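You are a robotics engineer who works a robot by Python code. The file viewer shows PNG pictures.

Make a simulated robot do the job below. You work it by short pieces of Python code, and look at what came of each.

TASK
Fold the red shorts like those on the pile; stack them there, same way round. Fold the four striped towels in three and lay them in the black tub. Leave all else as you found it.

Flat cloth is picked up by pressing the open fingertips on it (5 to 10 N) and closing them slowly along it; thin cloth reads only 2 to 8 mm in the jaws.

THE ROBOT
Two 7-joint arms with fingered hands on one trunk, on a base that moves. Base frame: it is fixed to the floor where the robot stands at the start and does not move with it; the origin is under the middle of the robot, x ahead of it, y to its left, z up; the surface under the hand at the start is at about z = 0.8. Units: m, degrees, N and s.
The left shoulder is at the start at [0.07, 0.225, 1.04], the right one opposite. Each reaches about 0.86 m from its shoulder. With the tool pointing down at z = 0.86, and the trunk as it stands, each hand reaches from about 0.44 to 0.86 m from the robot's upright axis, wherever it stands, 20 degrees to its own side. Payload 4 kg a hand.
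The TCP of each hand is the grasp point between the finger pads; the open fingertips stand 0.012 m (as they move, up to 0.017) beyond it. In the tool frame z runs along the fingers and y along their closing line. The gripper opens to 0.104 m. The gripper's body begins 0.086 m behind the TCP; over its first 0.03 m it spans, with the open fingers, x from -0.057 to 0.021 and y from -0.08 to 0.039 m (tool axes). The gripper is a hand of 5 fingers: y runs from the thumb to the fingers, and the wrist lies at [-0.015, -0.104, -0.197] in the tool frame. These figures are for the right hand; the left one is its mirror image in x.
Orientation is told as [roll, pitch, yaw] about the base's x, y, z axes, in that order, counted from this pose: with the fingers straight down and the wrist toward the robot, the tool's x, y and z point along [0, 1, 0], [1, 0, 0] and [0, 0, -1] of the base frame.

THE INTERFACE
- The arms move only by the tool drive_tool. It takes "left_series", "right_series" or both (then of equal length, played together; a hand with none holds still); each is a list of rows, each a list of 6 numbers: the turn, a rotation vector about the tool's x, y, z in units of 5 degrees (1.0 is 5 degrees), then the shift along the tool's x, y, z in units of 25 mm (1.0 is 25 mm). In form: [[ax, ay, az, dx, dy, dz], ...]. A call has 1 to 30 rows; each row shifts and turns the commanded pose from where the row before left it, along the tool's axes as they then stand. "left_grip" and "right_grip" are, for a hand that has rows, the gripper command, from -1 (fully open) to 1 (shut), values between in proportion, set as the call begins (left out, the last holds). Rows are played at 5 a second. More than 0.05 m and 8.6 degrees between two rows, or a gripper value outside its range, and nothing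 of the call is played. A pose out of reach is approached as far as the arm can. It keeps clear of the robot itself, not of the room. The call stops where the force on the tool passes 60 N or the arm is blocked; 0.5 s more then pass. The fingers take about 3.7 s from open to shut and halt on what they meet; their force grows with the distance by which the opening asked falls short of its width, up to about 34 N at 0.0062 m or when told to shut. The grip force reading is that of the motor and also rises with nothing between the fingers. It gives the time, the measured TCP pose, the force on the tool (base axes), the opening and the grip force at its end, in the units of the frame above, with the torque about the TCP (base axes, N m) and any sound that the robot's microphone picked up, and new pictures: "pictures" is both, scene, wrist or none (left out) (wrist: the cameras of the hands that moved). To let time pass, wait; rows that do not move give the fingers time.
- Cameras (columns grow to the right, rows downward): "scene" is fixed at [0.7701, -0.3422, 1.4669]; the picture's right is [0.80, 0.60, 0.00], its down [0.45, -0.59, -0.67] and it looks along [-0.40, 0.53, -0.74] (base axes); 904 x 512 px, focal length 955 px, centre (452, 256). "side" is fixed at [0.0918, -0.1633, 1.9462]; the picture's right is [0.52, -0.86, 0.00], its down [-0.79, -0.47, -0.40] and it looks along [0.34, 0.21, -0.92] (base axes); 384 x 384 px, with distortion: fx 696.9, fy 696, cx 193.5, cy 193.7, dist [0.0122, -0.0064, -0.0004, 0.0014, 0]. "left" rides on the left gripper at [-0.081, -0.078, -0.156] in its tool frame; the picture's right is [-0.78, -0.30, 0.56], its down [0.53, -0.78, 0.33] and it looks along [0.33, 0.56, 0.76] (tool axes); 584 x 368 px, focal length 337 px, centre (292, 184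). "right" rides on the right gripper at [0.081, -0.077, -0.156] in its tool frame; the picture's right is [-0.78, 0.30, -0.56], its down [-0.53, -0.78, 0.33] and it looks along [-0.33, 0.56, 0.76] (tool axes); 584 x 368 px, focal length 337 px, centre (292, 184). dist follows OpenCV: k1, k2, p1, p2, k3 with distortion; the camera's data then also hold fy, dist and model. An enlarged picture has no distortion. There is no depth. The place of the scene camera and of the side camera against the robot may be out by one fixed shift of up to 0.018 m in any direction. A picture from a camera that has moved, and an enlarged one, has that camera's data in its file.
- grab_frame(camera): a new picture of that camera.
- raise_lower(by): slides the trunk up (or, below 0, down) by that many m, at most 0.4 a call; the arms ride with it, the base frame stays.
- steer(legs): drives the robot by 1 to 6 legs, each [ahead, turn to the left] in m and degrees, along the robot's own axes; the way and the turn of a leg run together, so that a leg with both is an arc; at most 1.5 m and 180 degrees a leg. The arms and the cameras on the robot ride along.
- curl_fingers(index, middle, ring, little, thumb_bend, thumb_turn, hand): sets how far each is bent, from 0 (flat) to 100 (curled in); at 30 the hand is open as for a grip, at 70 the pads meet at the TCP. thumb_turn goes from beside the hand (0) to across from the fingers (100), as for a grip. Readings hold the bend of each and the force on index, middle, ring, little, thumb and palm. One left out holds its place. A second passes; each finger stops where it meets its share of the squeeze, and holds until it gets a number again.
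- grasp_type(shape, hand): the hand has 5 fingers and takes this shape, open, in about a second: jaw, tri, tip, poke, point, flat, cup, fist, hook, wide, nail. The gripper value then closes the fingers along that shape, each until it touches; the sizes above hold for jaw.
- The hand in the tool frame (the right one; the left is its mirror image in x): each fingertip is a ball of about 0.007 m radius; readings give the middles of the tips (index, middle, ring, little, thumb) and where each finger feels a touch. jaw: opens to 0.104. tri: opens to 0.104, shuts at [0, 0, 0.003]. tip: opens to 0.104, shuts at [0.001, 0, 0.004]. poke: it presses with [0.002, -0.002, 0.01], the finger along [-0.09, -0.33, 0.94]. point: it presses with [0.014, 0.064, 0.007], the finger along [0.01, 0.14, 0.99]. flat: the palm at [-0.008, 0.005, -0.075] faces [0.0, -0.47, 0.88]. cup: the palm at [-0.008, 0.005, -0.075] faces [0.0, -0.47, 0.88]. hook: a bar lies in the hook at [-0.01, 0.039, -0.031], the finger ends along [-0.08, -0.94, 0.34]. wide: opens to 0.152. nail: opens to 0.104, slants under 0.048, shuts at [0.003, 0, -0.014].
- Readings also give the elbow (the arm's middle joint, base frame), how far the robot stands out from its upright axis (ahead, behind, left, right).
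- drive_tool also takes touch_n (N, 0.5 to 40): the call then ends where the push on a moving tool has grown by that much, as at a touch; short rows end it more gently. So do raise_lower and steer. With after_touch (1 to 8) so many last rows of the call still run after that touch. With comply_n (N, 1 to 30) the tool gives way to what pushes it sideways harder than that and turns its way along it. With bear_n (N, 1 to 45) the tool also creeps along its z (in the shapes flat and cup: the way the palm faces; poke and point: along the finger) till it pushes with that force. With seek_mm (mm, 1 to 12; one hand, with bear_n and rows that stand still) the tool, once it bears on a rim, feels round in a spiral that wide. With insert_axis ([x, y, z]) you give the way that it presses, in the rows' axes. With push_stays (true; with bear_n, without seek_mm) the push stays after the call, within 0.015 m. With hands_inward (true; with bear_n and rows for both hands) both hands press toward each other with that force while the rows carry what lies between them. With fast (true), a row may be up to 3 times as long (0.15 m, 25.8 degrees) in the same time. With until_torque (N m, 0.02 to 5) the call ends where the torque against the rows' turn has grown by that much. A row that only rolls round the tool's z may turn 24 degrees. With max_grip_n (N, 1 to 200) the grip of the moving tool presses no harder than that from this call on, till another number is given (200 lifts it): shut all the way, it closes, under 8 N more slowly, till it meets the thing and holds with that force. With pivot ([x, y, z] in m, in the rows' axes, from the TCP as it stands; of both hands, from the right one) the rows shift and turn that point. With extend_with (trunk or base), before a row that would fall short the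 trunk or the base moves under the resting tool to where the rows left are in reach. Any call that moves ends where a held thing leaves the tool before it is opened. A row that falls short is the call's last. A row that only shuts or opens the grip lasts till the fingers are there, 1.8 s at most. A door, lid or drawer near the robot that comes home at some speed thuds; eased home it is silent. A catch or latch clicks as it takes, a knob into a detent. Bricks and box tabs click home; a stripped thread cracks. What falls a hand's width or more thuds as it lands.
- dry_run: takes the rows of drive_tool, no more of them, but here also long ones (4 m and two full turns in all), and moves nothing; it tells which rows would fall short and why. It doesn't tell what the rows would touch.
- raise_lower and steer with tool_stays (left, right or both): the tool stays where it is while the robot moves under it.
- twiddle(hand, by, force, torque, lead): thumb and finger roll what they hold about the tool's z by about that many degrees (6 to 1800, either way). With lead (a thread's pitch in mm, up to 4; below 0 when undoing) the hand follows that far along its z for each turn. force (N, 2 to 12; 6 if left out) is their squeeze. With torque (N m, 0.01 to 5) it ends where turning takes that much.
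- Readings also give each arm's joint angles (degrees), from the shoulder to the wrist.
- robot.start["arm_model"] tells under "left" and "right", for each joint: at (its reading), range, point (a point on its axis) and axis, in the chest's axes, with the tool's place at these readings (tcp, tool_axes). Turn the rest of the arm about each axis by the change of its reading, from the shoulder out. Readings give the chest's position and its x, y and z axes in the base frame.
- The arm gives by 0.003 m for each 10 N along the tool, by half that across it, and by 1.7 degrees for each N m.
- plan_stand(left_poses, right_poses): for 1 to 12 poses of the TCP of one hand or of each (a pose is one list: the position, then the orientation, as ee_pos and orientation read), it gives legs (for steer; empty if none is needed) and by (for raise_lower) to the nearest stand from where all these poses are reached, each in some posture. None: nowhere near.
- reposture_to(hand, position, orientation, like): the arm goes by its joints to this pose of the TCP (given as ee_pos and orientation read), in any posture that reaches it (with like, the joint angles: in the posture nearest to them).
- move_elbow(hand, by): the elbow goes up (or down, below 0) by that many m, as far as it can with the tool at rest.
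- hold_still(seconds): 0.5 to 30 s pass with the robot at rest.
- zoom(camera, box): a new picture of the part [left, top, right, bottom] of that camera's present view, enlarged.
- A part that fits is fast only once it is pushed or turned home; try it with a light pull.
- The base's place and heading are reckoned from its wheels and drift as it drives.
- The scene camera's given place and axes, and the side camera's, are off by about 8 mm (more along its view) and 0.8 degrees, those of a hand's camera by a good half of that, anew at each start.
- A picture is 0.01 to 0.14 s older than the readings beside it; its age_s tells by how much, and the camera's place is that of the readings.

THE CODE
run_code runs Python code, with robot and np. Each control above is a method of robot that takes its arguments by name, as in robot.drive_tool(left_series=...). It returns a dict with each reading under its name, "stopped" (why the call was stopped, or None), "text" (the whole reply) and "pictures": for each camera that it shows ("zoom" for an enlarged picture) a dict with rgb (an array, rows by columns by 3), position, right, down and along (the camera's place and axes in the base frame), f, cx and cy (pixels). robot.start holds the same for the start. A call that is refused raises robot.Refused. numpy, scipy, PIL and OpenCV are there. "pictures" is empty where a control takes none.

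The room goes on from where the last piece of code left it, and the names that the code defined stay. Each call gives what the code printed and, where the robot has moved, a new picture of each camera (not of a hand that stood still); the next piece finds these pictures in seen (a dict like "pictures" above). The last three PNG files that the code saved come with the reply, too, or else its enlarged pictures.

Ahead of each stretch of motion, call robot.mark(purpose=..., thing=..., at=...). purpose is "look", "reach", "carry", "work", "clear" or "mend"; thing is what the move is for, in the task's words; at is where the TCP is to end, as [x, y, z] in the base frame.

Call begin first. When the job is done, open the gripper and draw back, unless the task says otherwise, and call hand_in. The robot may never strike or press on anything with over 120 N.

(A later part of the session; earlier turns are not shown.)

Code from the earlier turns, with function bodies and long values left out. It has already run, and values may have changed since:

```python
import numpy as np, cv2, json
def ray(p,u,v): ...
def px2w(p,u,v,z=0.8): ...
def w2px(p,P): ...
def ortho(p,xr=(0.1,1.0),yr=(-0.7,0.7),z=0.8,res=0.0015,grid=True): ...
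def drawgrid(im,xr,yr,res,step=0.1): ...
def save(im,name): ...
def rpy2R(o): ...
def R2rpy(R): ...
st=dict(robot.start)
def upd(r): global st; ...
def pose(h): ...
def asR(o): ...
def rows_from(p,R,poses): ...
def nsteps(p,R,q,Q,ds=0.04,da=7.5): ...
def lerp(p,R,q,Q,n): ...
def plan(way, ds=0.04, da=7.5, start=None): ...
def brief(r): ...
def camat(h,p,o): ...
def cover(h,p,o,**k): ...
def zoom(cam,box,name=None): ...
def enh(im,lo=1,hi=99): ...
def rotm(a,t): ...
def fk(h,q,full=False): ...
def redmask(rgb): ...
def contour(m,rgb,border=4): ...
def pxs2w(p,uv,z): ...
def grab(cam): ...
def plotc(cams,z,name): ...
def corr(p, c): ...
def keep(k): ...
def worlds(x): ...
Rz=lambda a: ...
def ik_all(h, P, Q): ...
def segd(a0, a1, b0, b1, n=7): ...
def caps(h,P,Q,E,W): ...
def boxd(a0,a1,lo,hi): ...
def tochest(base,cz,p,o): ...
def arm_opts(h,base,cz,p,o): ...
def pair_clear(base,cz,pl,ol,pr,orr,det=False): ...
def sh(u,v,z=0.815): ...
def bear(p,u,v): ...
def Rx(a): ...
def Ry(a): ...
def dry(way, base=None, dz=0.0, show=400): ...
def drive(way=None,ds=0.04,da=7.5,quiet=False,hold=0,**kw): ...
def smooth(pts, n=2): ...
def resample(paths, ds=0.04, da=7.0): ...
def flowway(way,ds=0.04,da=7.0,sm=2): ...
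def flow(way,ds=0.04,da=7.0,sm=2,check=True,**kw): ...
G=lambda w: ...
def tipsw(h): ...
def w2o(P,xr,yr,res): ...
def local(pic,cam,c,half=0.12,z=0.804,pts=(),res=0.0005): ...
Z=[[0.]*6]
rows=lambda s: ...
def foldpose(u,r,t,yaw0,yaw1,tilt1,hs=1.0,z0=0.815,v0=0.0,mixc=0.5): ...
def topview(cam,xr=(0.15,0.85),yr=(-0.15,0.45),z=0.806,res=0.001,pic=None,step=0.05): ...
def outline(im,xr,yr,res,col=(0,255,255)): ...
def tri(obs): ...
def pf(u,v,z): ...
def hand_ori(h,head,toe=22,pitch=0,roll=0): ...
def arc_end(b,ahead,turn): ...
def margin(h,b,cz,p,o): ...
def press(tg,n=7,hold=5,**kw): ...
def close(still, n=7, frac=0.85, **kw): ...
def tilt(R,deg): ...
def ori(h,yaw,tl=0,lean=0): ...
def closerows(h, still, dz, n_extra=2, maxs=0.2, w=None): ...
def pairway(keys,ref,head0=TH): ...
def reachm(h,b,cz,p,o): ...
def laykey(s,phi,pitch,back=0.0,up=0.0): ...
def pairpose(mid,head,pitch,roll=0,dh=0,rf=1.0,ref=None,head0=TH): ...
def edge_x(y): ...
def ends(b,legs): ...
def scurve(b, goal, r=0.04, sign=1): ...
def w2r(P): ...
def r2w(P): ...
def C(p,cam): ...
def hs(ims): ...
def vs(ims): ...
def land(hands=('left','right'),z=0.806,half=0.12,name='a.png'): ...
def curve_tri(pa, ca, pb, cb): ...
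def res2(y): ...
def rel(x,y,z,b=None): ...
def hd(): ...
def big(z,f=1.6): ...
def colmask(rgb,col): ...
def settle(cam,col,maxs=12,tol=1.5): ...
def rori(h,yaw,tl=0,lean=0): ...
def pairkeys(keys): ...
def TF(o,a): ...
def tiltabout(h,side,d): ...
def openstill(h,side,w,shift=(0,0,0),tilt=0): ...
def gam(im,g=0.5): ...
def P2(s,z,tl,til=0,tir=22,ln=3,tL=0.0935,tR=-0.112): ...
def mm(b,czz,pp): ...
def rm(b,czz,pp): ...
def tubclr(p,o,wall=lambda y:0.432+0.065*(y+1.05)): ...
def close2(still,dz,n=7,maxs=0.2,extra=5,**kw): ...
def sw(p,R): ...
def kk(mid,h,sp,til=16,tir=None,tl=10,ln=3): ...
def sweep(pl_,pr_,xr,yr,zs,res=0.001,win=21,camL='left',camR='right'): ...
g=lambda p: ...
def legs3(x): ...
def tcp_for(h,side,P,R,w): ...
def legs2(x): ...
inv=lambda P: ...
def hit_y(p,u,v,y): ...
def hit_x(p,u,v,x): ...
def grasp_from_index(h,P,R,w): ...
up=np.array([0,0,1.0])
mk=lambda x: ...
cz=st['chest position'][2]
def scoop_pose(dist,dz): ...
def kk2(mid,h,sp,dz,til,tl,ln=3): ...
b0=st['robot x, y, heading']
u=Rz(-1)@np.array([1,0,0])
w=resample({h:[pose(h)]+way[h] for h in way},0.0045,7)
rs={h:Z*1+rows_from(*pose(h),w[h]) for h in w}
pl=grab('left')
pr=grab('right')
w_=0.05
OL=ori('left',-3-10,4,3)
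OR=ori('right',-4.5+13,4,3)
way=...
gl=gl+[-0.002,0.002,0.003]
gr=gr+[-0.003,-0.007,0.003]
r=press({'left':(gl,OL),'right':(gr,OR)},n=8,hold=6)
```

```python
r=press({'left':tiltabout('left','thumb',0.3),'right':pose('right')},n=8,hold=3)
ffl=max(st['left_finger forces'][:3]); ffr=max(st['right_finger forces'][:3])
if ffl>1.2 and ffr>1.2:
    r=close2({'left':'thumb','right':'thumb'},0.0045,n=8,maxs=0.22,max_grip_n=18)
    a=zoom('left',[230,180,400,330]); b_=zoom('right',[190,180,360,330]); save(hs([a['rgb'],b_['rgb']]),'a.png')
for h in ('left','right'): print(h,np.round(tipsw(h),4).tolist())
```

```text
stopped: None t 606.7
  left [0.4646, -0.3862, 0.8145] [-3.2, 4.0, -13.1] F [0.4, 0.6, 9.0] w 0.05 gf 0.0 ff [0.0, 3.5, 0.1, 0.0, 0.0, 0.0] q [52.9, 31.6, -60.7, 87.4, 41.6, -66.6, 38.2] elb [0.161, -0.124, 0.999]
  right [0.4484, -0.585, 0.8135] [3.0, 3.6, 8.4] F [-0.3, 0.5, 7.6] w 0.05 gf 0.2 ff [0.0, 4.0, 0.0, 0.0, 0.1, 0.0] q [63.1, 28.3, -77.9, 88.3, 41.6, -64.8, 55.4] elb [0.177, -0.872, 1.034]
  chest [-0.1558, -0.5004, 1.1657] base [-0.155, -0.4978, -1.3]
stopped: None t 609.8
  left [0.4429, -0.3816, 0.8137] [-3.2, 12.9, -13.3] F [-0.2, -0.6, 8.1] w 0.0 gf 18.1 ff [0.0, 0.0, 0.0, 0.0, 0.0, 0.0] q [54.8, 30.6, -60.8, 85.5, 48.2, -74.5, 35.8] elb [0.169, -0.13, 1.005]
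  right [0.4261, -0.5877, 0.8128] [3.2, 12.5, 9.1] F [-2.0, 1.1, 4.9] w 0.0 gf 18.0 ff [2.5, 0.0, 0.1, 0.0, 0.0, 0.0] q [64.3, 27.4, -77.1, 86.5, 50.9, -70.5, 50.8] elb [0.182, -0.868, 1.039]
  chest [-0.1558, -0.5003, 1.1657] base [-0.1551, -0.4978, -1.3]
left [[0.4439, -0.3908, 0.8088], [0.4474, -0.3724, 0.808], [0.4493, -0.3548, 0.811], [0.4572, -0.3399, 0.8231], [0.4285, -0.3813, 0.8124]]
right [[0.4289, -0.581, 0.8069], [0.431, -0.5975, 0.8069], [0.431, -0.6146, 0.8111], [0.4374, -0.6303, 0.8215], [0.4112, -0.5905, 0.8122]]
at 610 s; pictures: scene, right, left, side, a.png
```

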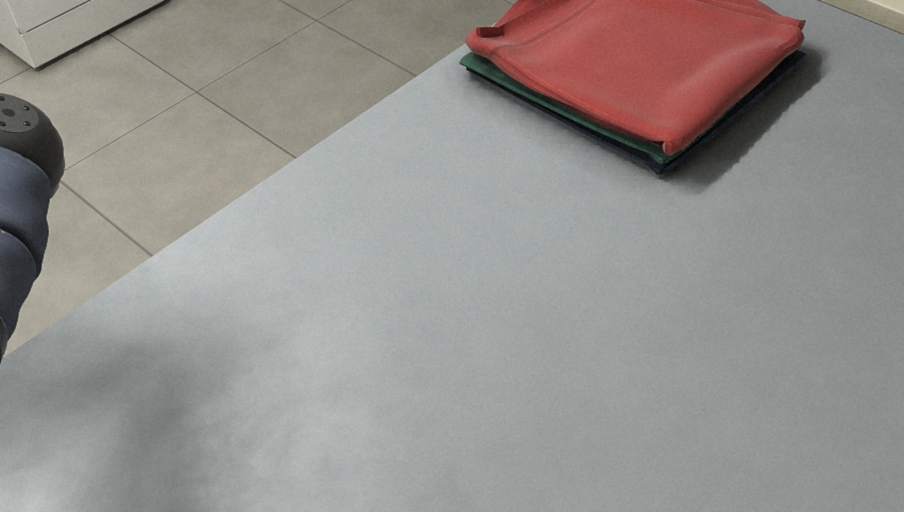

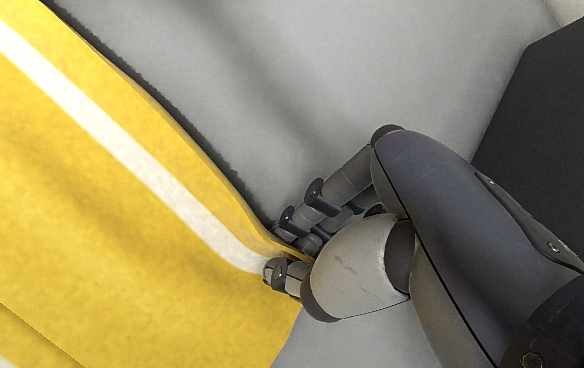

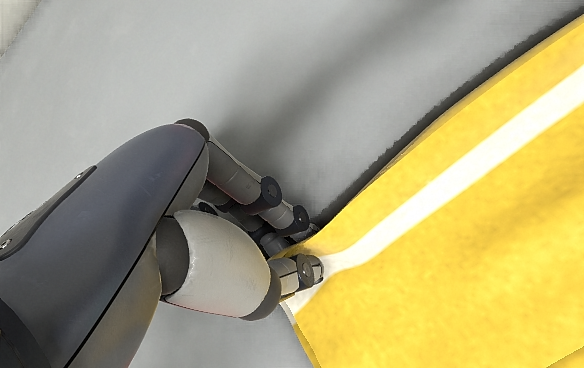

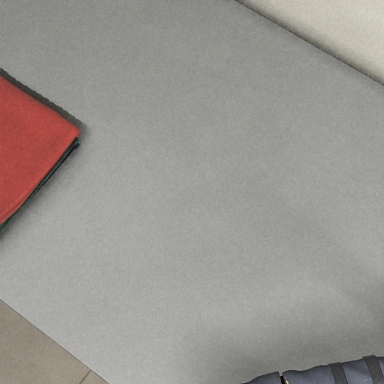

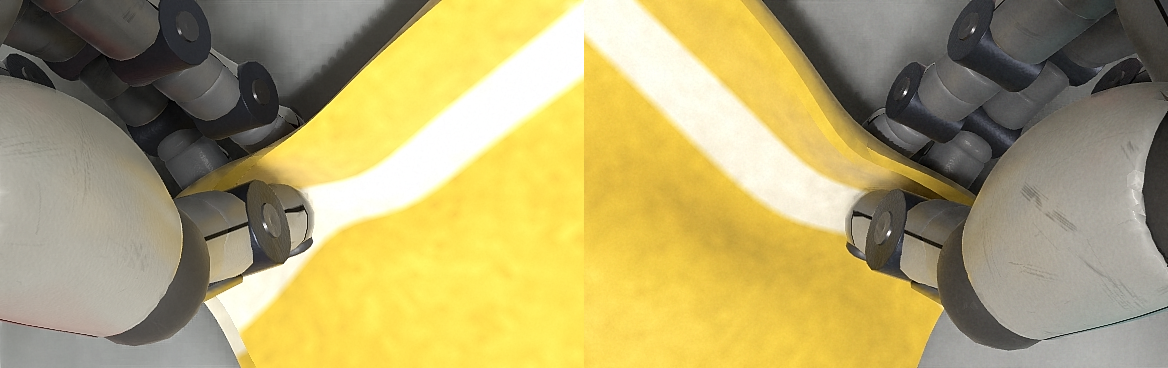

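```python
TY=TF((0.200,-0.471),-3.9); ax=-3.9
mid=(pose('left')[0]+pose('right')[0])/2; sp=np.linalg.norm(pose('left')[0]-pose('right')[0])/2; print(mid,sp,TY(0.234,0,0.81))
sp=0.104
keys=[kk(TY(0.226,0.002,0.845),ax-0.5,sp,10,13,10),kk(TY(0.195,0.001,0.895),ax,sp,11,12,3),kk(TY(0.160,0,0.933),ax,sp,12,12,-6)]
pk=pairkeys(keys)
later=pairkeys([kk(TY(0.147,0,0.908),ax,sp,12,12,-13),kk(TY(0.108,0,0.882),ax,sp,12,12,-18),kk(TY(0.068,0,0.852),ax,sp,12,12,-21),kk(TY(0.03,0,0.831),ax,sp,12,12,-22),kk(TY(-0.02,0,0.831),ax,sp,12,12,-7)])
for i in range(3): print(pair_clear(b0,cz,*pk['left'][i],*pk['right'][i]))
print(dry({h:pk[h]+later[h] for h in pk}))
robot.mark(purpose='work',thing='yellow striped towel, second fold',at=[float(x) for x in TY(0.035,0.104,0.83)])
r=flow(pk,ds=0.025)
pl=grab('left'); pr=grab('right')
save(hs([topview(h,(0.18,0.50),(-0.66,-0.3),z=0.804,res=0.0008,pic=p) for h,p in (('left',pl),('right',pr))]),'a.png')
```

```text
[ 0.434 -0.485  0.813] 0.10339277054030423 [ 0.433 -0.487  0.81 ]
0.025013932559050517
0.03309450279746114
0.04483701591238269
left hand would fall short: row 8 (row 8: joint 4 at its end (1 is at the shoulder); short by 0.028 m and 9.0 degrees; the last pose is in reach with the trunk moved by 0.05 m; with extend_with the robot looks for a place from which the rows are in reach)
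stopped: None t 611.7
  left [0.3674, -0.3786, 0.9277] [-3.0, -5.6, -15.8] F [-0.4, -0.5, 0.8] w 0.0 gf 18.2 ff [0.0, 0.1, 0.0, 0.0, 0.1, 0.0] q [50.9, 46.0, -54.1, 123.0, 39.7, -78.0, 50.0] elb [0.12, -0.055, 1.022]
  right [0.3537, -0.5869, 0.9291] [3.0, -5.9, 7.8] F [2.2, 3.6, 0.3] w 0.0 gf 17.3 ff [0.0, 0.0, 0.0, 0.0, 0.0, 0.0] q [66.8, 39.0, -74.2, 123.0, 35.8, -82.7, 70.9] elb [0.156, -0.925, 1.064]
  chest [-0.1531, -0.5008, 1.1651] base [-0.155, -0.4978, -1.4]
at 612 s; pictures: scene, right, left, side, a.png
```

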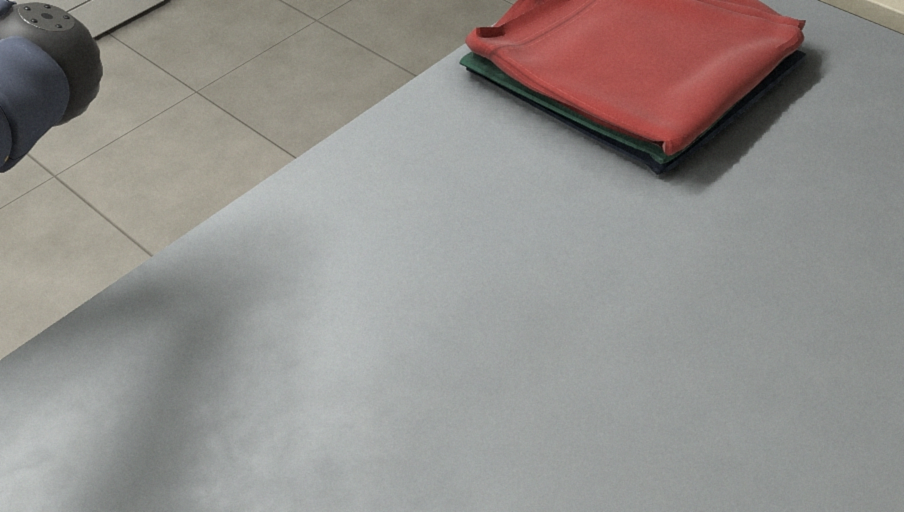

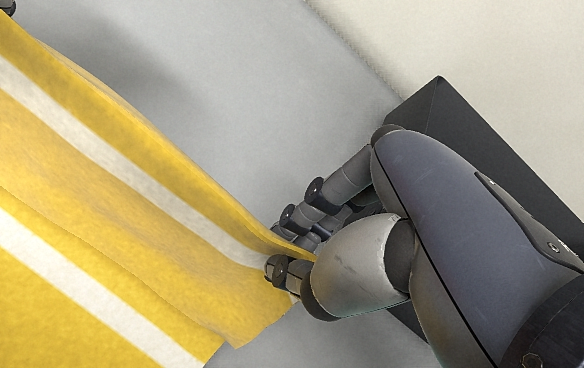

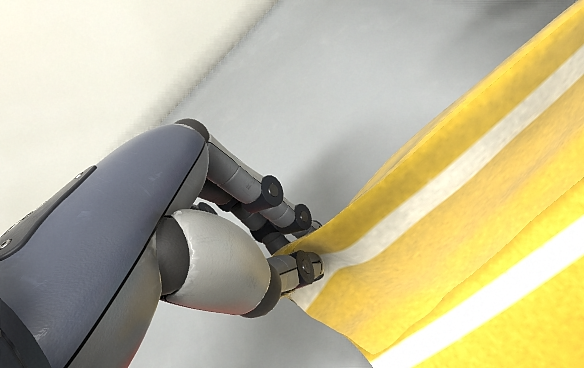

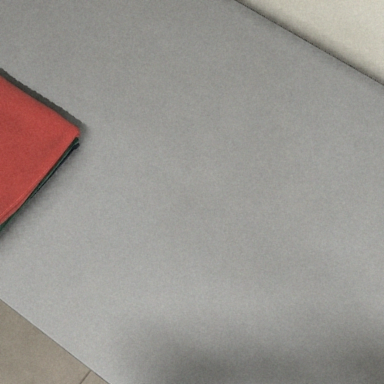

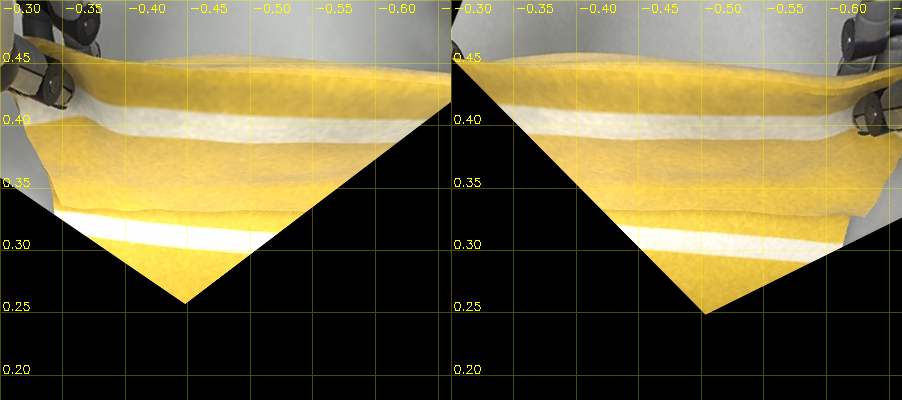

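```python
r=upd(robot.steer(legs=[[-0.07,0.0]],tool_stays='both')); brief(r); b0=st['robot x, y, heading']
keys=[kk(TY(0.158,0,0.906),ax,sp,12,12,-15),kk(TY(0.118,0,0.886),ax,sp,12,12,-19),kk(TY(0.075,0,0.856),ax,sp,12,12,-21),kk(TY(0.038,0,0.832),ax,sp,12,12,-22)]
pk=pairkeys(keys); later=pairkeys([kk(TY(-0.03,0,0.831),ax,sp,12,12,-7)])
print(dry({h:pk[h]+later[h] for h in pk}))
pl=grab('left'); pr=grab('right')
save(hs([topview(h,(0.18,0.50),(-0.66,-0.3),z=0.804,res=0.0008,pic=p) for h,p in (('left',pl),('right',pr))]),'a.png')
```

```text
stopped: None t 614.3
  left [0.3652, -0.3774, 0.9277] [-3.1, -5.7, -15.7] F [0.9, -1.0, 1.3] w 0.0 gf 18.4 ff [0.0, 0.0, 0.1, 0.0, 0.1, 0.1] q [55.8, 40.3, -54.9, 107.7, 42.3, -72.9, 42.3] elb [0.076, -0.079, 1.027]
  right [0.352, -0.5859, 0.9286] [3.0, -5.8, 8.0] F [1.2, 2.6, 0.6] w 0.0 gf 17.6 ff [0.1, 0.2, 0.0, 0.0, 0.0, 0.1] q [69.4, 35.4, -73.9, 108.1, 39.2, -74.9, 63.2] elb [0.1, -0.906, 1.072]
  chest [-0.2256, -0.499, 1.1651] base [-0.2265, -0.4992, -1.3]
every row is in reach
at 614 s; pictures: scene, side, a.png
```

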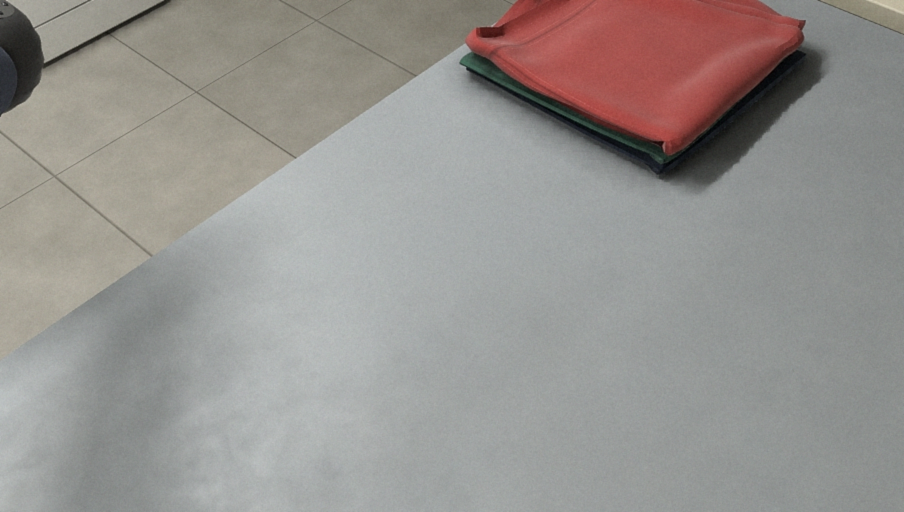

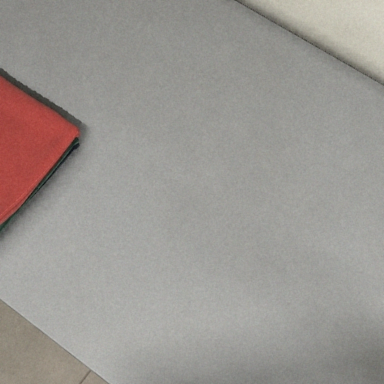

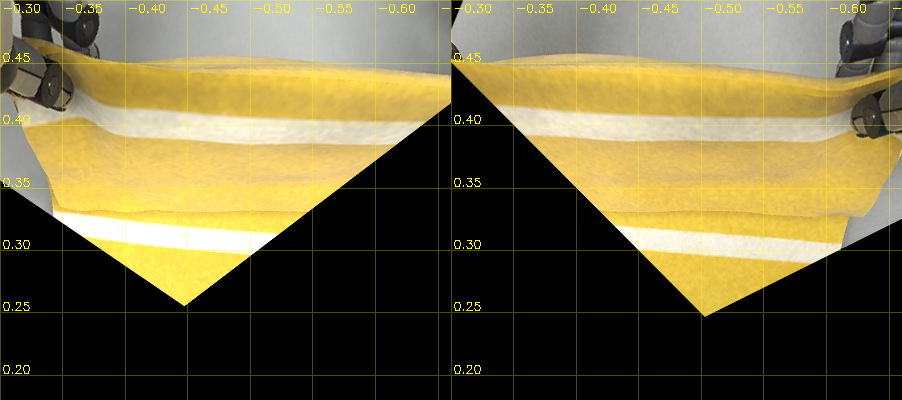

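```python
r=flow(pk,ds=0.02)
pl=grab('left'); pr=grab('right')
save(hs([topview(h,(0.12,0.42),(-0.66,-0.3),z=0.812,res=0.0008,pic=p) for h,p in (('left',pl),('right',pr))]),'a.png')
z1=zoom('left',[200,100,584,368]); z3=zoom('right',[0,100,384,368])
save(hs([big(z1,1.3),big(z3,1.3)]),'b.png')
```

```text
stopped: None t 616.7
  left [0.2452, -0.3699, 0.8328] [-3.3, -22.1, -15.6] F [-0.4, 1.6, 1.2] w 0.0 gf 17.8 ff [0.0, 0.0, 0.1, 0.0, 0.1, 0.0] q [21.7, 52.9, -55.6, 130.1, -2.3, -55.4, 64.4] elb [-0.057, -0.024, 0.972]
  right [0.2308, -0.577, 0.8325] [3.0, -22.0, 8.1] F [2.8, 1.5, 0.0] w 0.0 gf 17.7 ff [0.0, 0.0, 0.1, 0.0, 0.1, 0.0] q [45.0, 41.6, -84.9, 129.1, -9.6, -76.5, 83.6] elb [0.021, -0.933, 0.983]
  chest [-0.2259, -0.4991, 1.1654] base [-0.2262, -0.4992, -1.3]
at 617 s; pictures: scene, right, left, side, a.png, b.png
```

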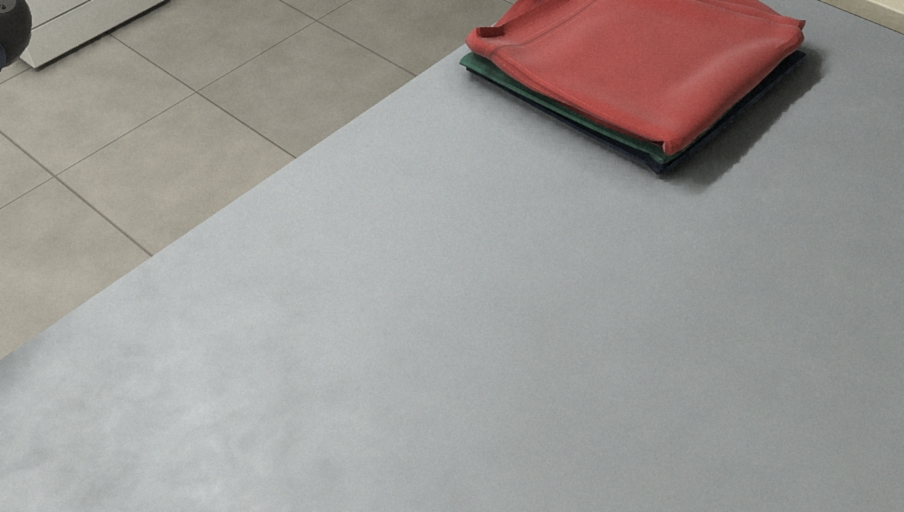

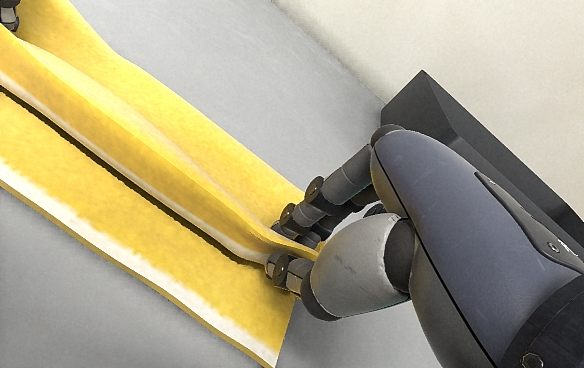

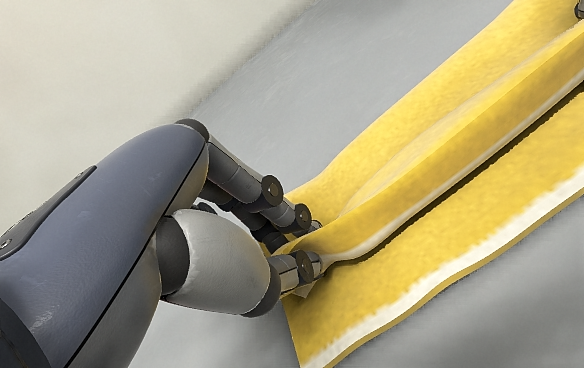

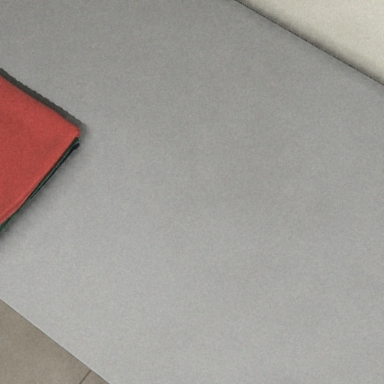

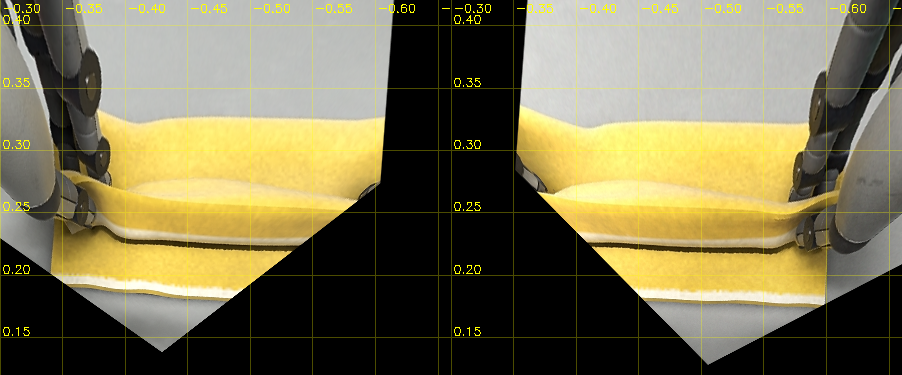

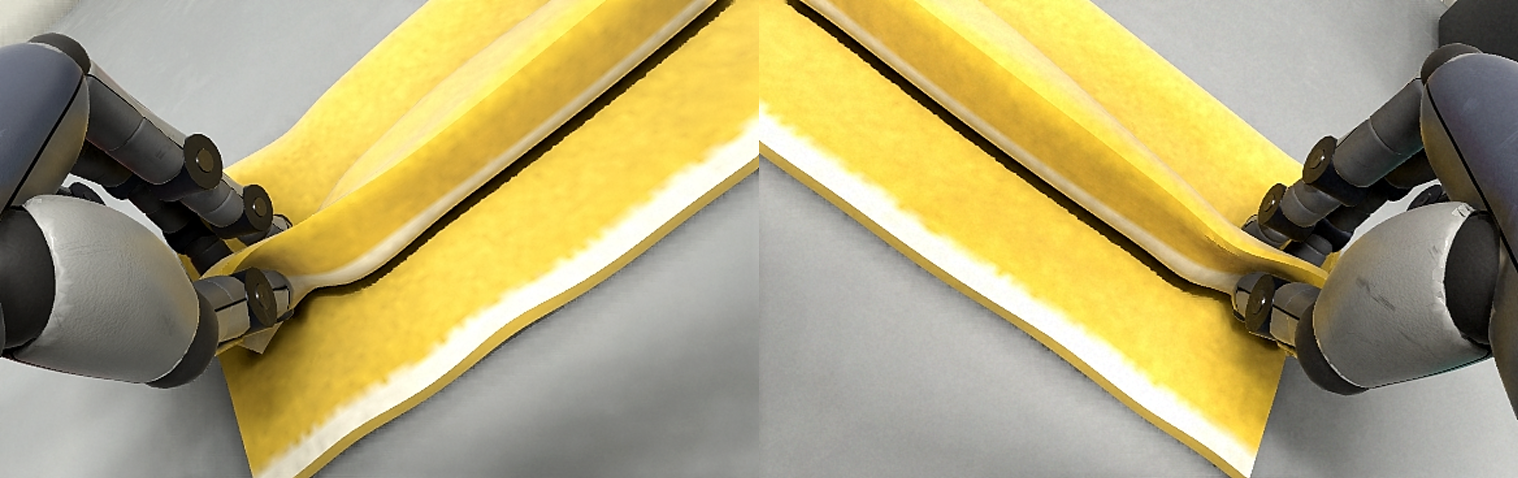

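```python
for h in ('left','right'): print(h,np.round(tipsw(h),3).tolist())
u=Rz(-3.9)@np.array([1,0,0])
way={h:[openstill(h,'fingers',0.02,-0.003*u+[0,0,0.001],3),openstill(h,'fingers',0.045,-0.011*u+[0,0,0.001],12),openstill(h,'fingers',0.05,-0.021*u+[0,0,0.001],15)] for h in ('left','right')}
robot.mark(purpose='clear',thing='yellow striped towel',at=[float(x) for x in way['left'][-1][0]])
w=resample({h:[pose(h)]+way[h] for h in way},0.0045,7)
rs={h:Z*1+rows_from(*pose(h),w[h]) for h in w}
print(len(rs['left']),dry(way))
r=upd(robot.drive_tool(left_series=rs['left'],right_series=rs['right'],left_grip=G(0.05),right_grip=G(0.05),max_grip_n=200)); brief(r)
pl=grab('left'); pr=grab('right')
save(hs([topview(h,(0.12,0.42),(-0.66,-0.3),z=0.815,res=0.0008,pic=p) for h,p in (('left',pl),('right',pr))]),'a.png')
```

```text
left [[0.247, -0.383, 0.83], [0.254, -0.362, 0.829], [0.254, -0.343, 0.831], [0.255, -0.327, 0.843], [0.235, -0.37, 0.824]]
right [[0.24, -0.57, 0.831], [0.24, -0.585, 0.83], [0.236, -0.604, 0.831], [0.236, -0.621, 0.842], [0.221, -0.577, 0.826]]
12 every row is in reach
stopped: None t 620.9
  left [0.2007, -0.3611, 0.8318] [-2.7, -7.1, -16.6] F [-0.1, 0.5, 0.7] w 0.0505 gf 0.1 ff [0.0, 0.0, 0.1, 0.0, 0.1, 0.1] q [27.8, 54.6, -56.7, 135.1, 17.7, -68.3, 57.8] elb [-0.041, -0.018, 0.99]
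  right [0.1858, -0.58, 0.8318] [2.9, -7.0, 8.9] F [0.2, -2.4, -0.9] w 0.0503 gf 0.0 ff [0.1, 0.0, 0.0, 0.0, 0.0, 0.0] q [48.3, 41.4, -82.4, 133.8, 10.9, -83.8, 79.2] elb [0.032, -0.933, 0.995]
  chest [-0.2256, -0.4991, 1.1657] base [-0.2262, -0.4992, -1.3]
at 621 s; pictures: scene, right, left, side, a.png
```

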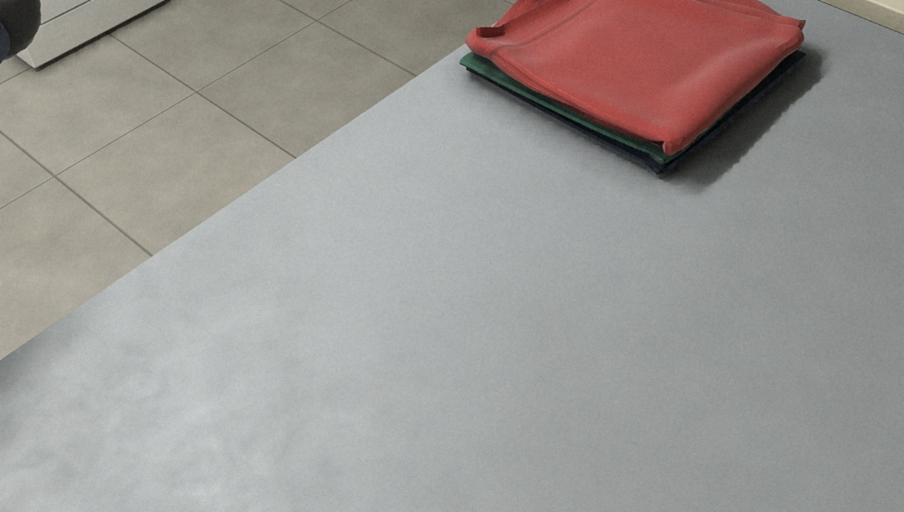

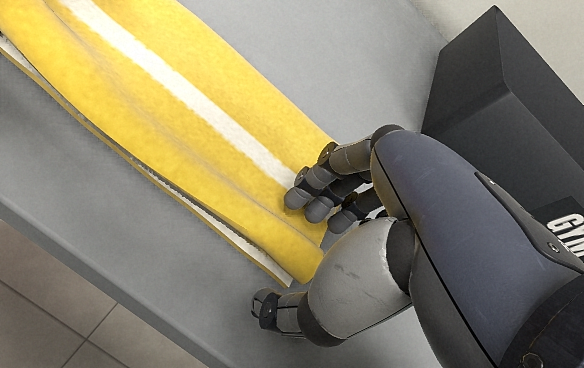

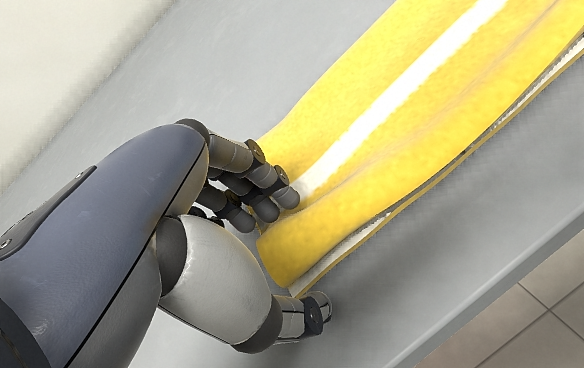

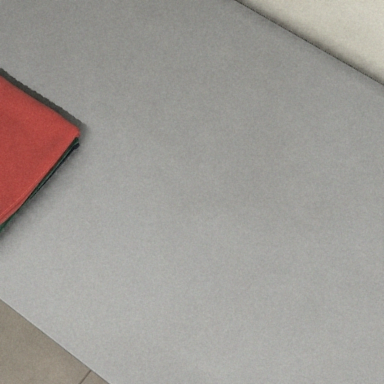

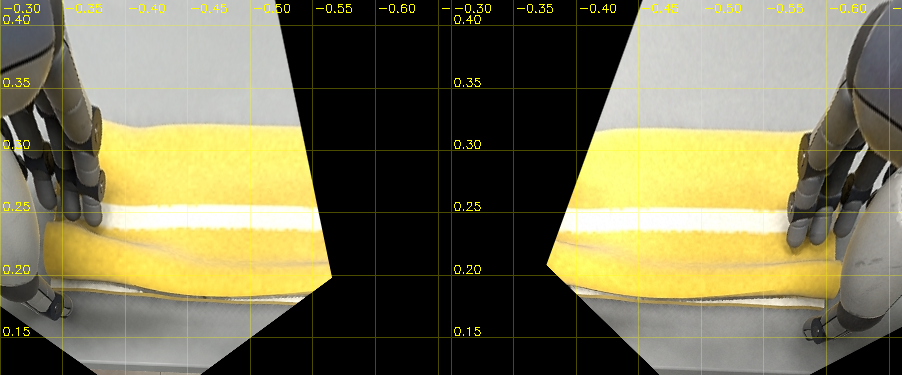

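```python
w_=0.056
OL=ori('left',-2.5-13,6,3); OR=ori('right',-2.5+14,5.5,3)
gl=grasp_from_index('left',(0.328+0.012,-0.396,0.808),OL,w_); gr=grasp_from_index('right',(0.320+0.012,-0.565,0.808),OR,w_)
print(gl,gr,pair_clear(b0,cz,gl,OL,gr,OR))
way={'left':[(pose('left')[0]+[0.004,0,0.028],ori('left',-16,-4,3)),(gl+[-0.045,0.005,0.045],ori('left',-16,3,3)),(gl+0.035*up,OL)],
     'right':[(pose('right')[0]+[0.004,0,0.028],ori('right',10,-4,3)),(gr+[-0.045,0,0.045],ori('right',11,3,3)),(gr+0.035*up,OR)]}
robot.mark(purpose='reach',thing='folded yellow striped towel',at=[float(x) for x in gl])
r=flow(way,ds=0.03,left_grip=G(w_),right_grip=G(w_))
land(z=0.815)
```

```text
[ 0.308 -0.381  0.814] [ 0.299 -0.578  0.814] 0.024558638479618672
stopped: None t 622.9
  left [0.3082, -0.3811, 0.8497] [-3.2, 6.0, -15.9] F [-1.3, -0.6, 0.0] w 0.0551 gf 0.1 ff [0.0, 0.0, 0.0, 0.1, 0.0, 0.0] q [47.8, 38.9, -56.0, 108.8, 42.3, -78.2, 42.9] elb [0.058, -0.086, 0.994]
  right [0.2996, -0.5782, 0.8488] [3.1, 5.5, 11.4] F [-0.6, -2.7, -1.8] w 0.0553 gf 0.0 ff [0.1, 0.0, 0.1, 0.0, 0.0, 0.1] q [61.0, 34.1, -74.3, 107.5, 41.9, -76.0, 59.5] elb [0.087, -0.9, 1.032]
  chest [-0.2258, -0.499, 1.1649] base [-0.2262, -0.4992, -1.3]
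at 623 s; pictures: scene, right, left, side, a.png
```

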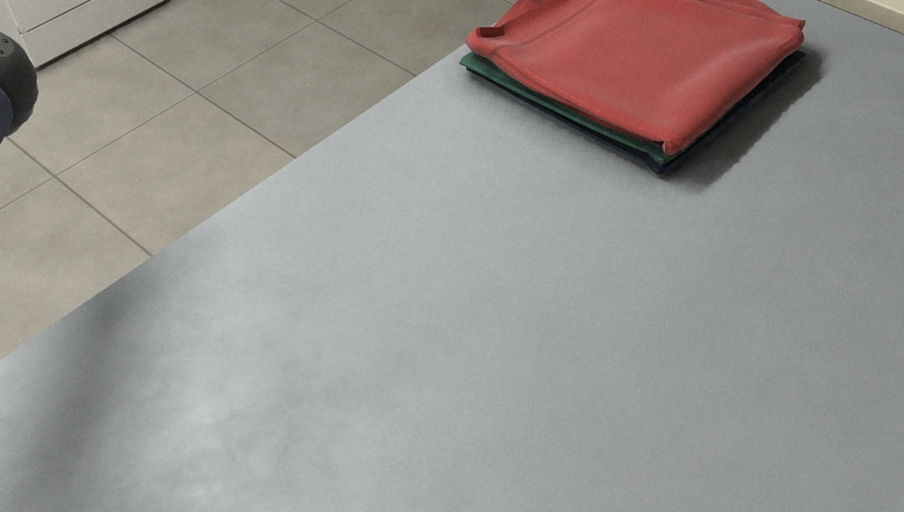

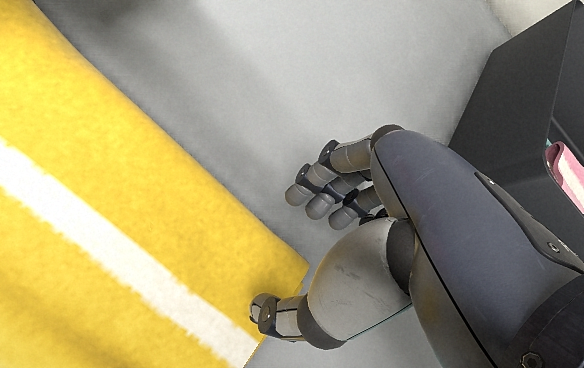

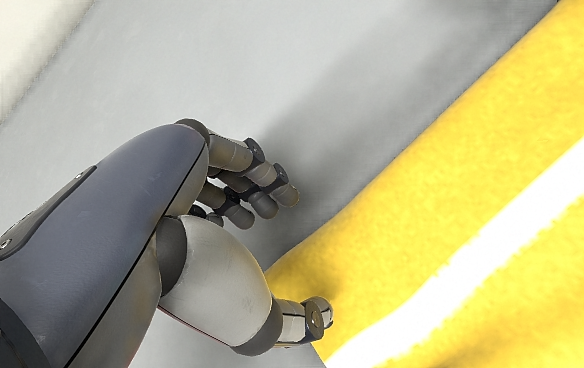

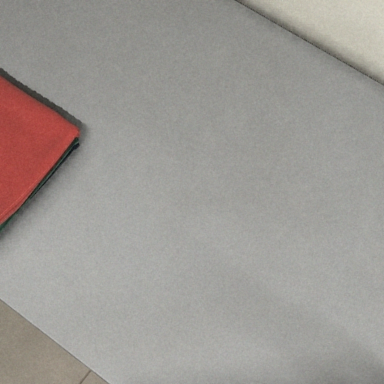

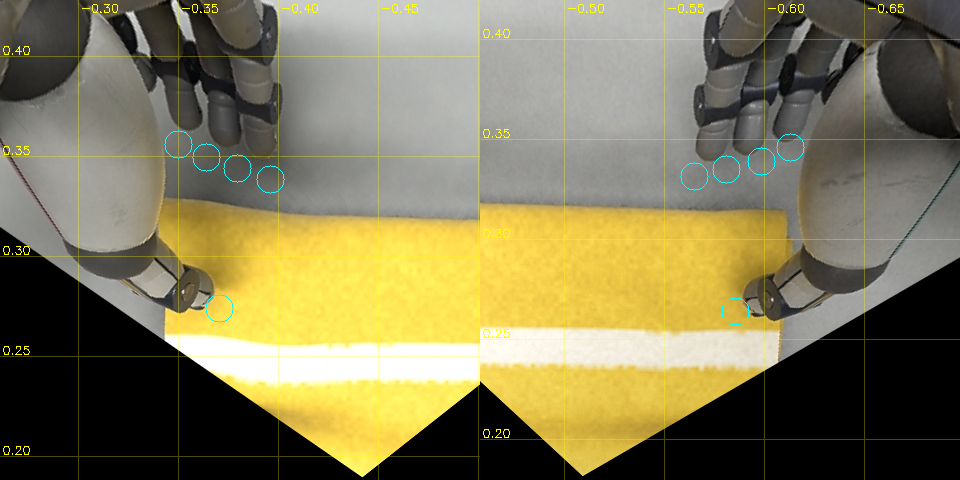

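```python
gl=gl+[-0.004,0.001,0.0015]; gr=gr+[-0.003,0.001,0.0015]
r=press({'left':(gl,OL),'right':(gr,OR)},n=8,hold=9)
for h in ('left','right'): print(h,np.round(tipsw(h),4).tolist())
ff={h:max(st[h+'_finger forces'][:3]) for h in ('left','right')}; Fz={h:st[h+'_ft_force'][2] for h in ff}
if all(1.2<ff[h]<Fz[h]-2 for h in ff):
    r=close2({'left':'thumb','right':'thumb'},0.007,n=8,maxs=0.26,max_grip_n=18)
    a=zoom('left',[230,150,450,350]); b_=zoom('right',[134,150,354,350]); save(hs([a['rgb'],b_['rgb']]),'a.png')
    for h in ('left','right'): print(h,np.round(tipsw(h),4).tolist())
```

```text
stopped: None t 625.8
  left [0.3037, -0.3804, 0.816] [-3.1, 5.8, -15.4] F [1.2, 0.7, 7.6] w 0.056 gf 0.0 ff [0.0, 1.8, 0.1, 0.0, 0.0, 0.0] q [44.2, 38.8, -57.2, 107.3, 38.6, -74.3, 43.4] elb [0.047, -0.086, 0.98]
  right [0.2966, -0.5766, 0.8148] [3.0, 5.2, 11.4] F [2.4, 0.1, 7.0] w 0.0562 gf 0.1 ff [0.1, 2.1, 0.0, 0.0, 0.0, 0.0] q [57.3, 33.5, -75.6, 105.5, 37.6, -72.8, 59.8] elb [0.08, -0.896, 1.015]
  chest [-0.2268, -0.4992, 1.1649] base [-0.2262, -0.4992, -1.2]
left [[0.3345, -0.395, 0.8088], [0.3395, -0.3788, 0.8081], [0.3451, -0.363, 0.8109], [0.3517, -0.3488, 0.8224], [0.2698, -0.3703, 0.8169]]
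right [[0.3286, -0.5638, 0.808], [0.3323, -0.5798, 0.8066], [0.3361, -0.5969, 0.8099], [0.3432, -0.6115, 0.8209], [0.2609, -0.584, 0.8143]]
stopped: None t 629.1
  left [0.2793, -0.3737, 0.8145] [-3.0, 15.0, -15.5] F [0.1, 0.8, 7.5] w 0.0019 gf 18.0 ff [0.0, 0.0, 0.0, 0.0, 0.1, 0.1] q [46.1, 37.9, -57.4, 106.0, 45.8, -82.1, 42.0] elb [0.055, -0.09, 0.985]
  right [0.2712, -0.5799, 0.8134] [3.2, 14.5, 12.0] F [0.0, -0.7, 9.4] w 0.0044 gf 18.0 ff [0.1, 2.9, 0.1, 0.0, 0.0, 0.0] q [58.5, 32.6, -74.8, 104.2, 47.2, -78.3, 56.6] elb [0.085, -0.892, 1.019]
  chest [-0.2274, -0.4989, 1.165] base [-0.2263, -0.4992, -1.2]
left [[0.2817, -0.3827, 0.8091], [0.2855, -0.3644, 0.8078], [0.2873, -0.3464, 0.8129], [0.2957, -0.3328, 0.8227], [0.2628, -0.3718, 0.8159]]
right [[0.2761, -0.5723, 0.8091], [0.2766, -0.5894, 0.8072], [0.2781, -0.6069, 0.8103], [0.2849, -0.6221, 0.8218], [0.2531, -0.5817, 0.8151]]
at 629 s; pictures: scene, right, left, side, a.png
```

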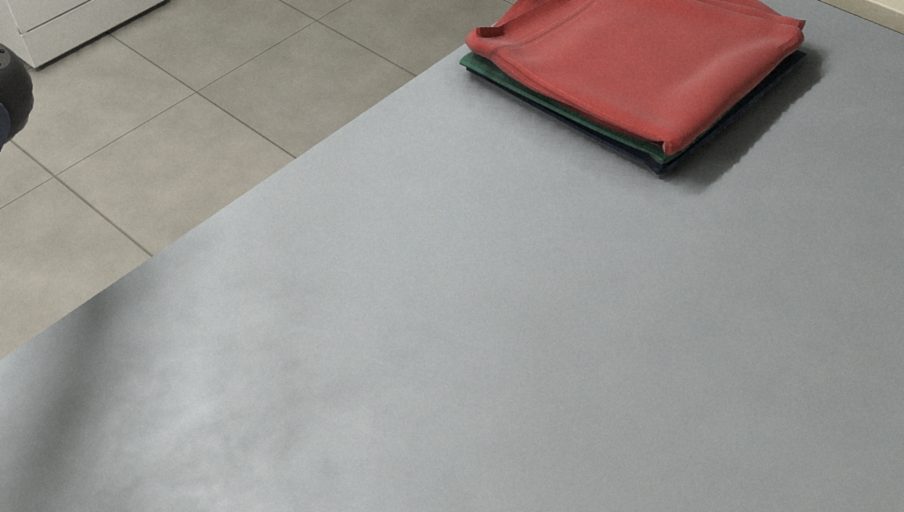

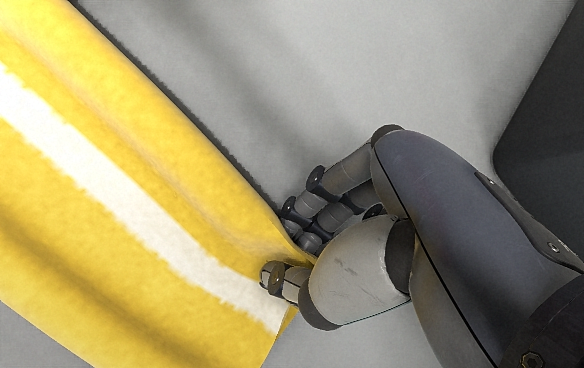

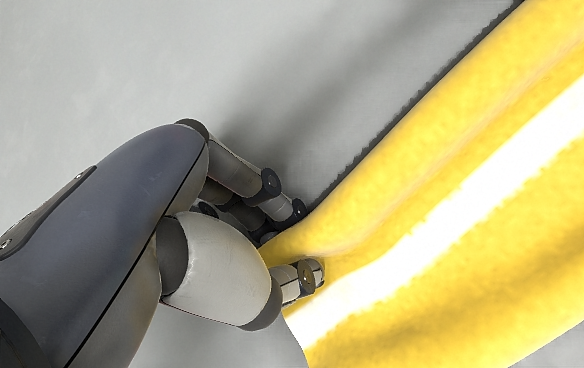

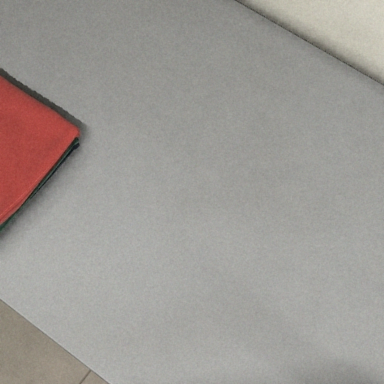

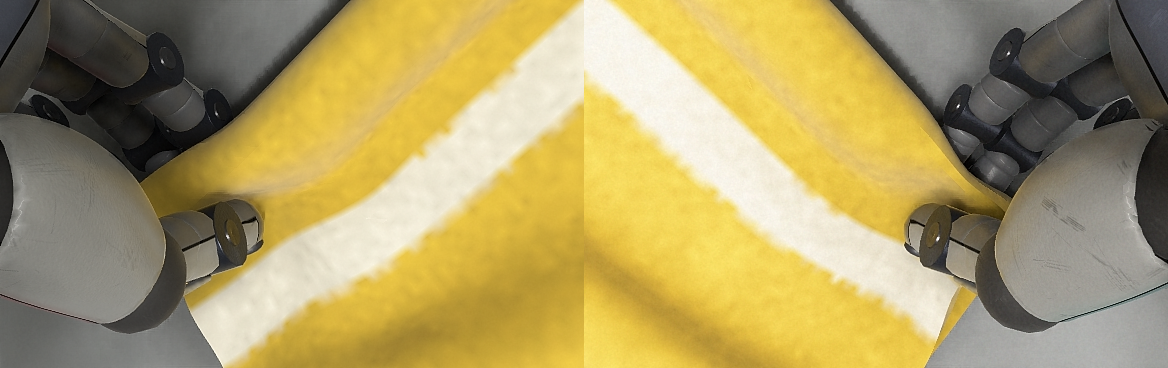

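```python
hd0=st['robot x, y, heading'][2]
mid=(pose('left')[0]+pose('right')[0])/2; sp=np.linalg.norm(pose('left')[0]-pose('right')[0])/2; print(mid,sp)
keys=[kk(mid+[-0.008,0,0.04],-2.2,sp,14,14,12),kk(mid+[-0.012,-0.005,0.12],-2,sp,15,15,6),kk(rel(0.50,0.01,1.03),hd0,sp,16,16,3),kk(rel(0.50,0,1.10),hd0,sp,16,16,2)]
pk=pairkeys(keys)
for i in range(4): print(pair_clear(b0,cz,*pk['left'][i],*pk['right'][i]))
robot.mark(purpose='carry',thing='folded yellow striped towel to the black tub',at=[0.61,-0.83,0.89])
r=flow(pk,ds=0.03)
z1=zoom('left',[200,100,584,368]); z3=zoom('right',[0,100,384,368])
save(hs([big(z1,1.3),big(z3,1.3)]),'b.png')
```

```text
[ 0.275 -0.477  0.814] 0.10318098177474375
0.025948883360578046
0.03726369141083853
0.044771048209416034
0.04634199094428018
stopped: None t 632.3
  left [0.2768, -0.4063, 1.0957] [-2.9, 2.6, -17.5] F [-0.3, -0.4, 0.0] w 0.0 gf 17.7 ff [0.0, 0.0, 0.1, 0.0, 0.0, 0.1] q [79.0, 35.3, -50.9, 115.4, 66.5, -101.7, 51.7] elb [0.128, -0.103, 1.125]
  right [0.2717, -0.6124, 1.096] [2.5, 2.5, 14.8] F [-0.2, 1.1, -1.5] w 0.0 gf 18.7 ff [0.0, 0.1, 0.1, 0.1, 0.0, 0.1] q [83.0, 37.4, -55.9, 115.7, 68.8, -98.5, 53.8] elb [0.107, -0.918, 1.143]
  chest [-0.2253, -0.4991, 1.1651] base [-0.2262, -0.4992, -1.2]
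at 633 s; pictures: scene, right, left, side, b.png
```

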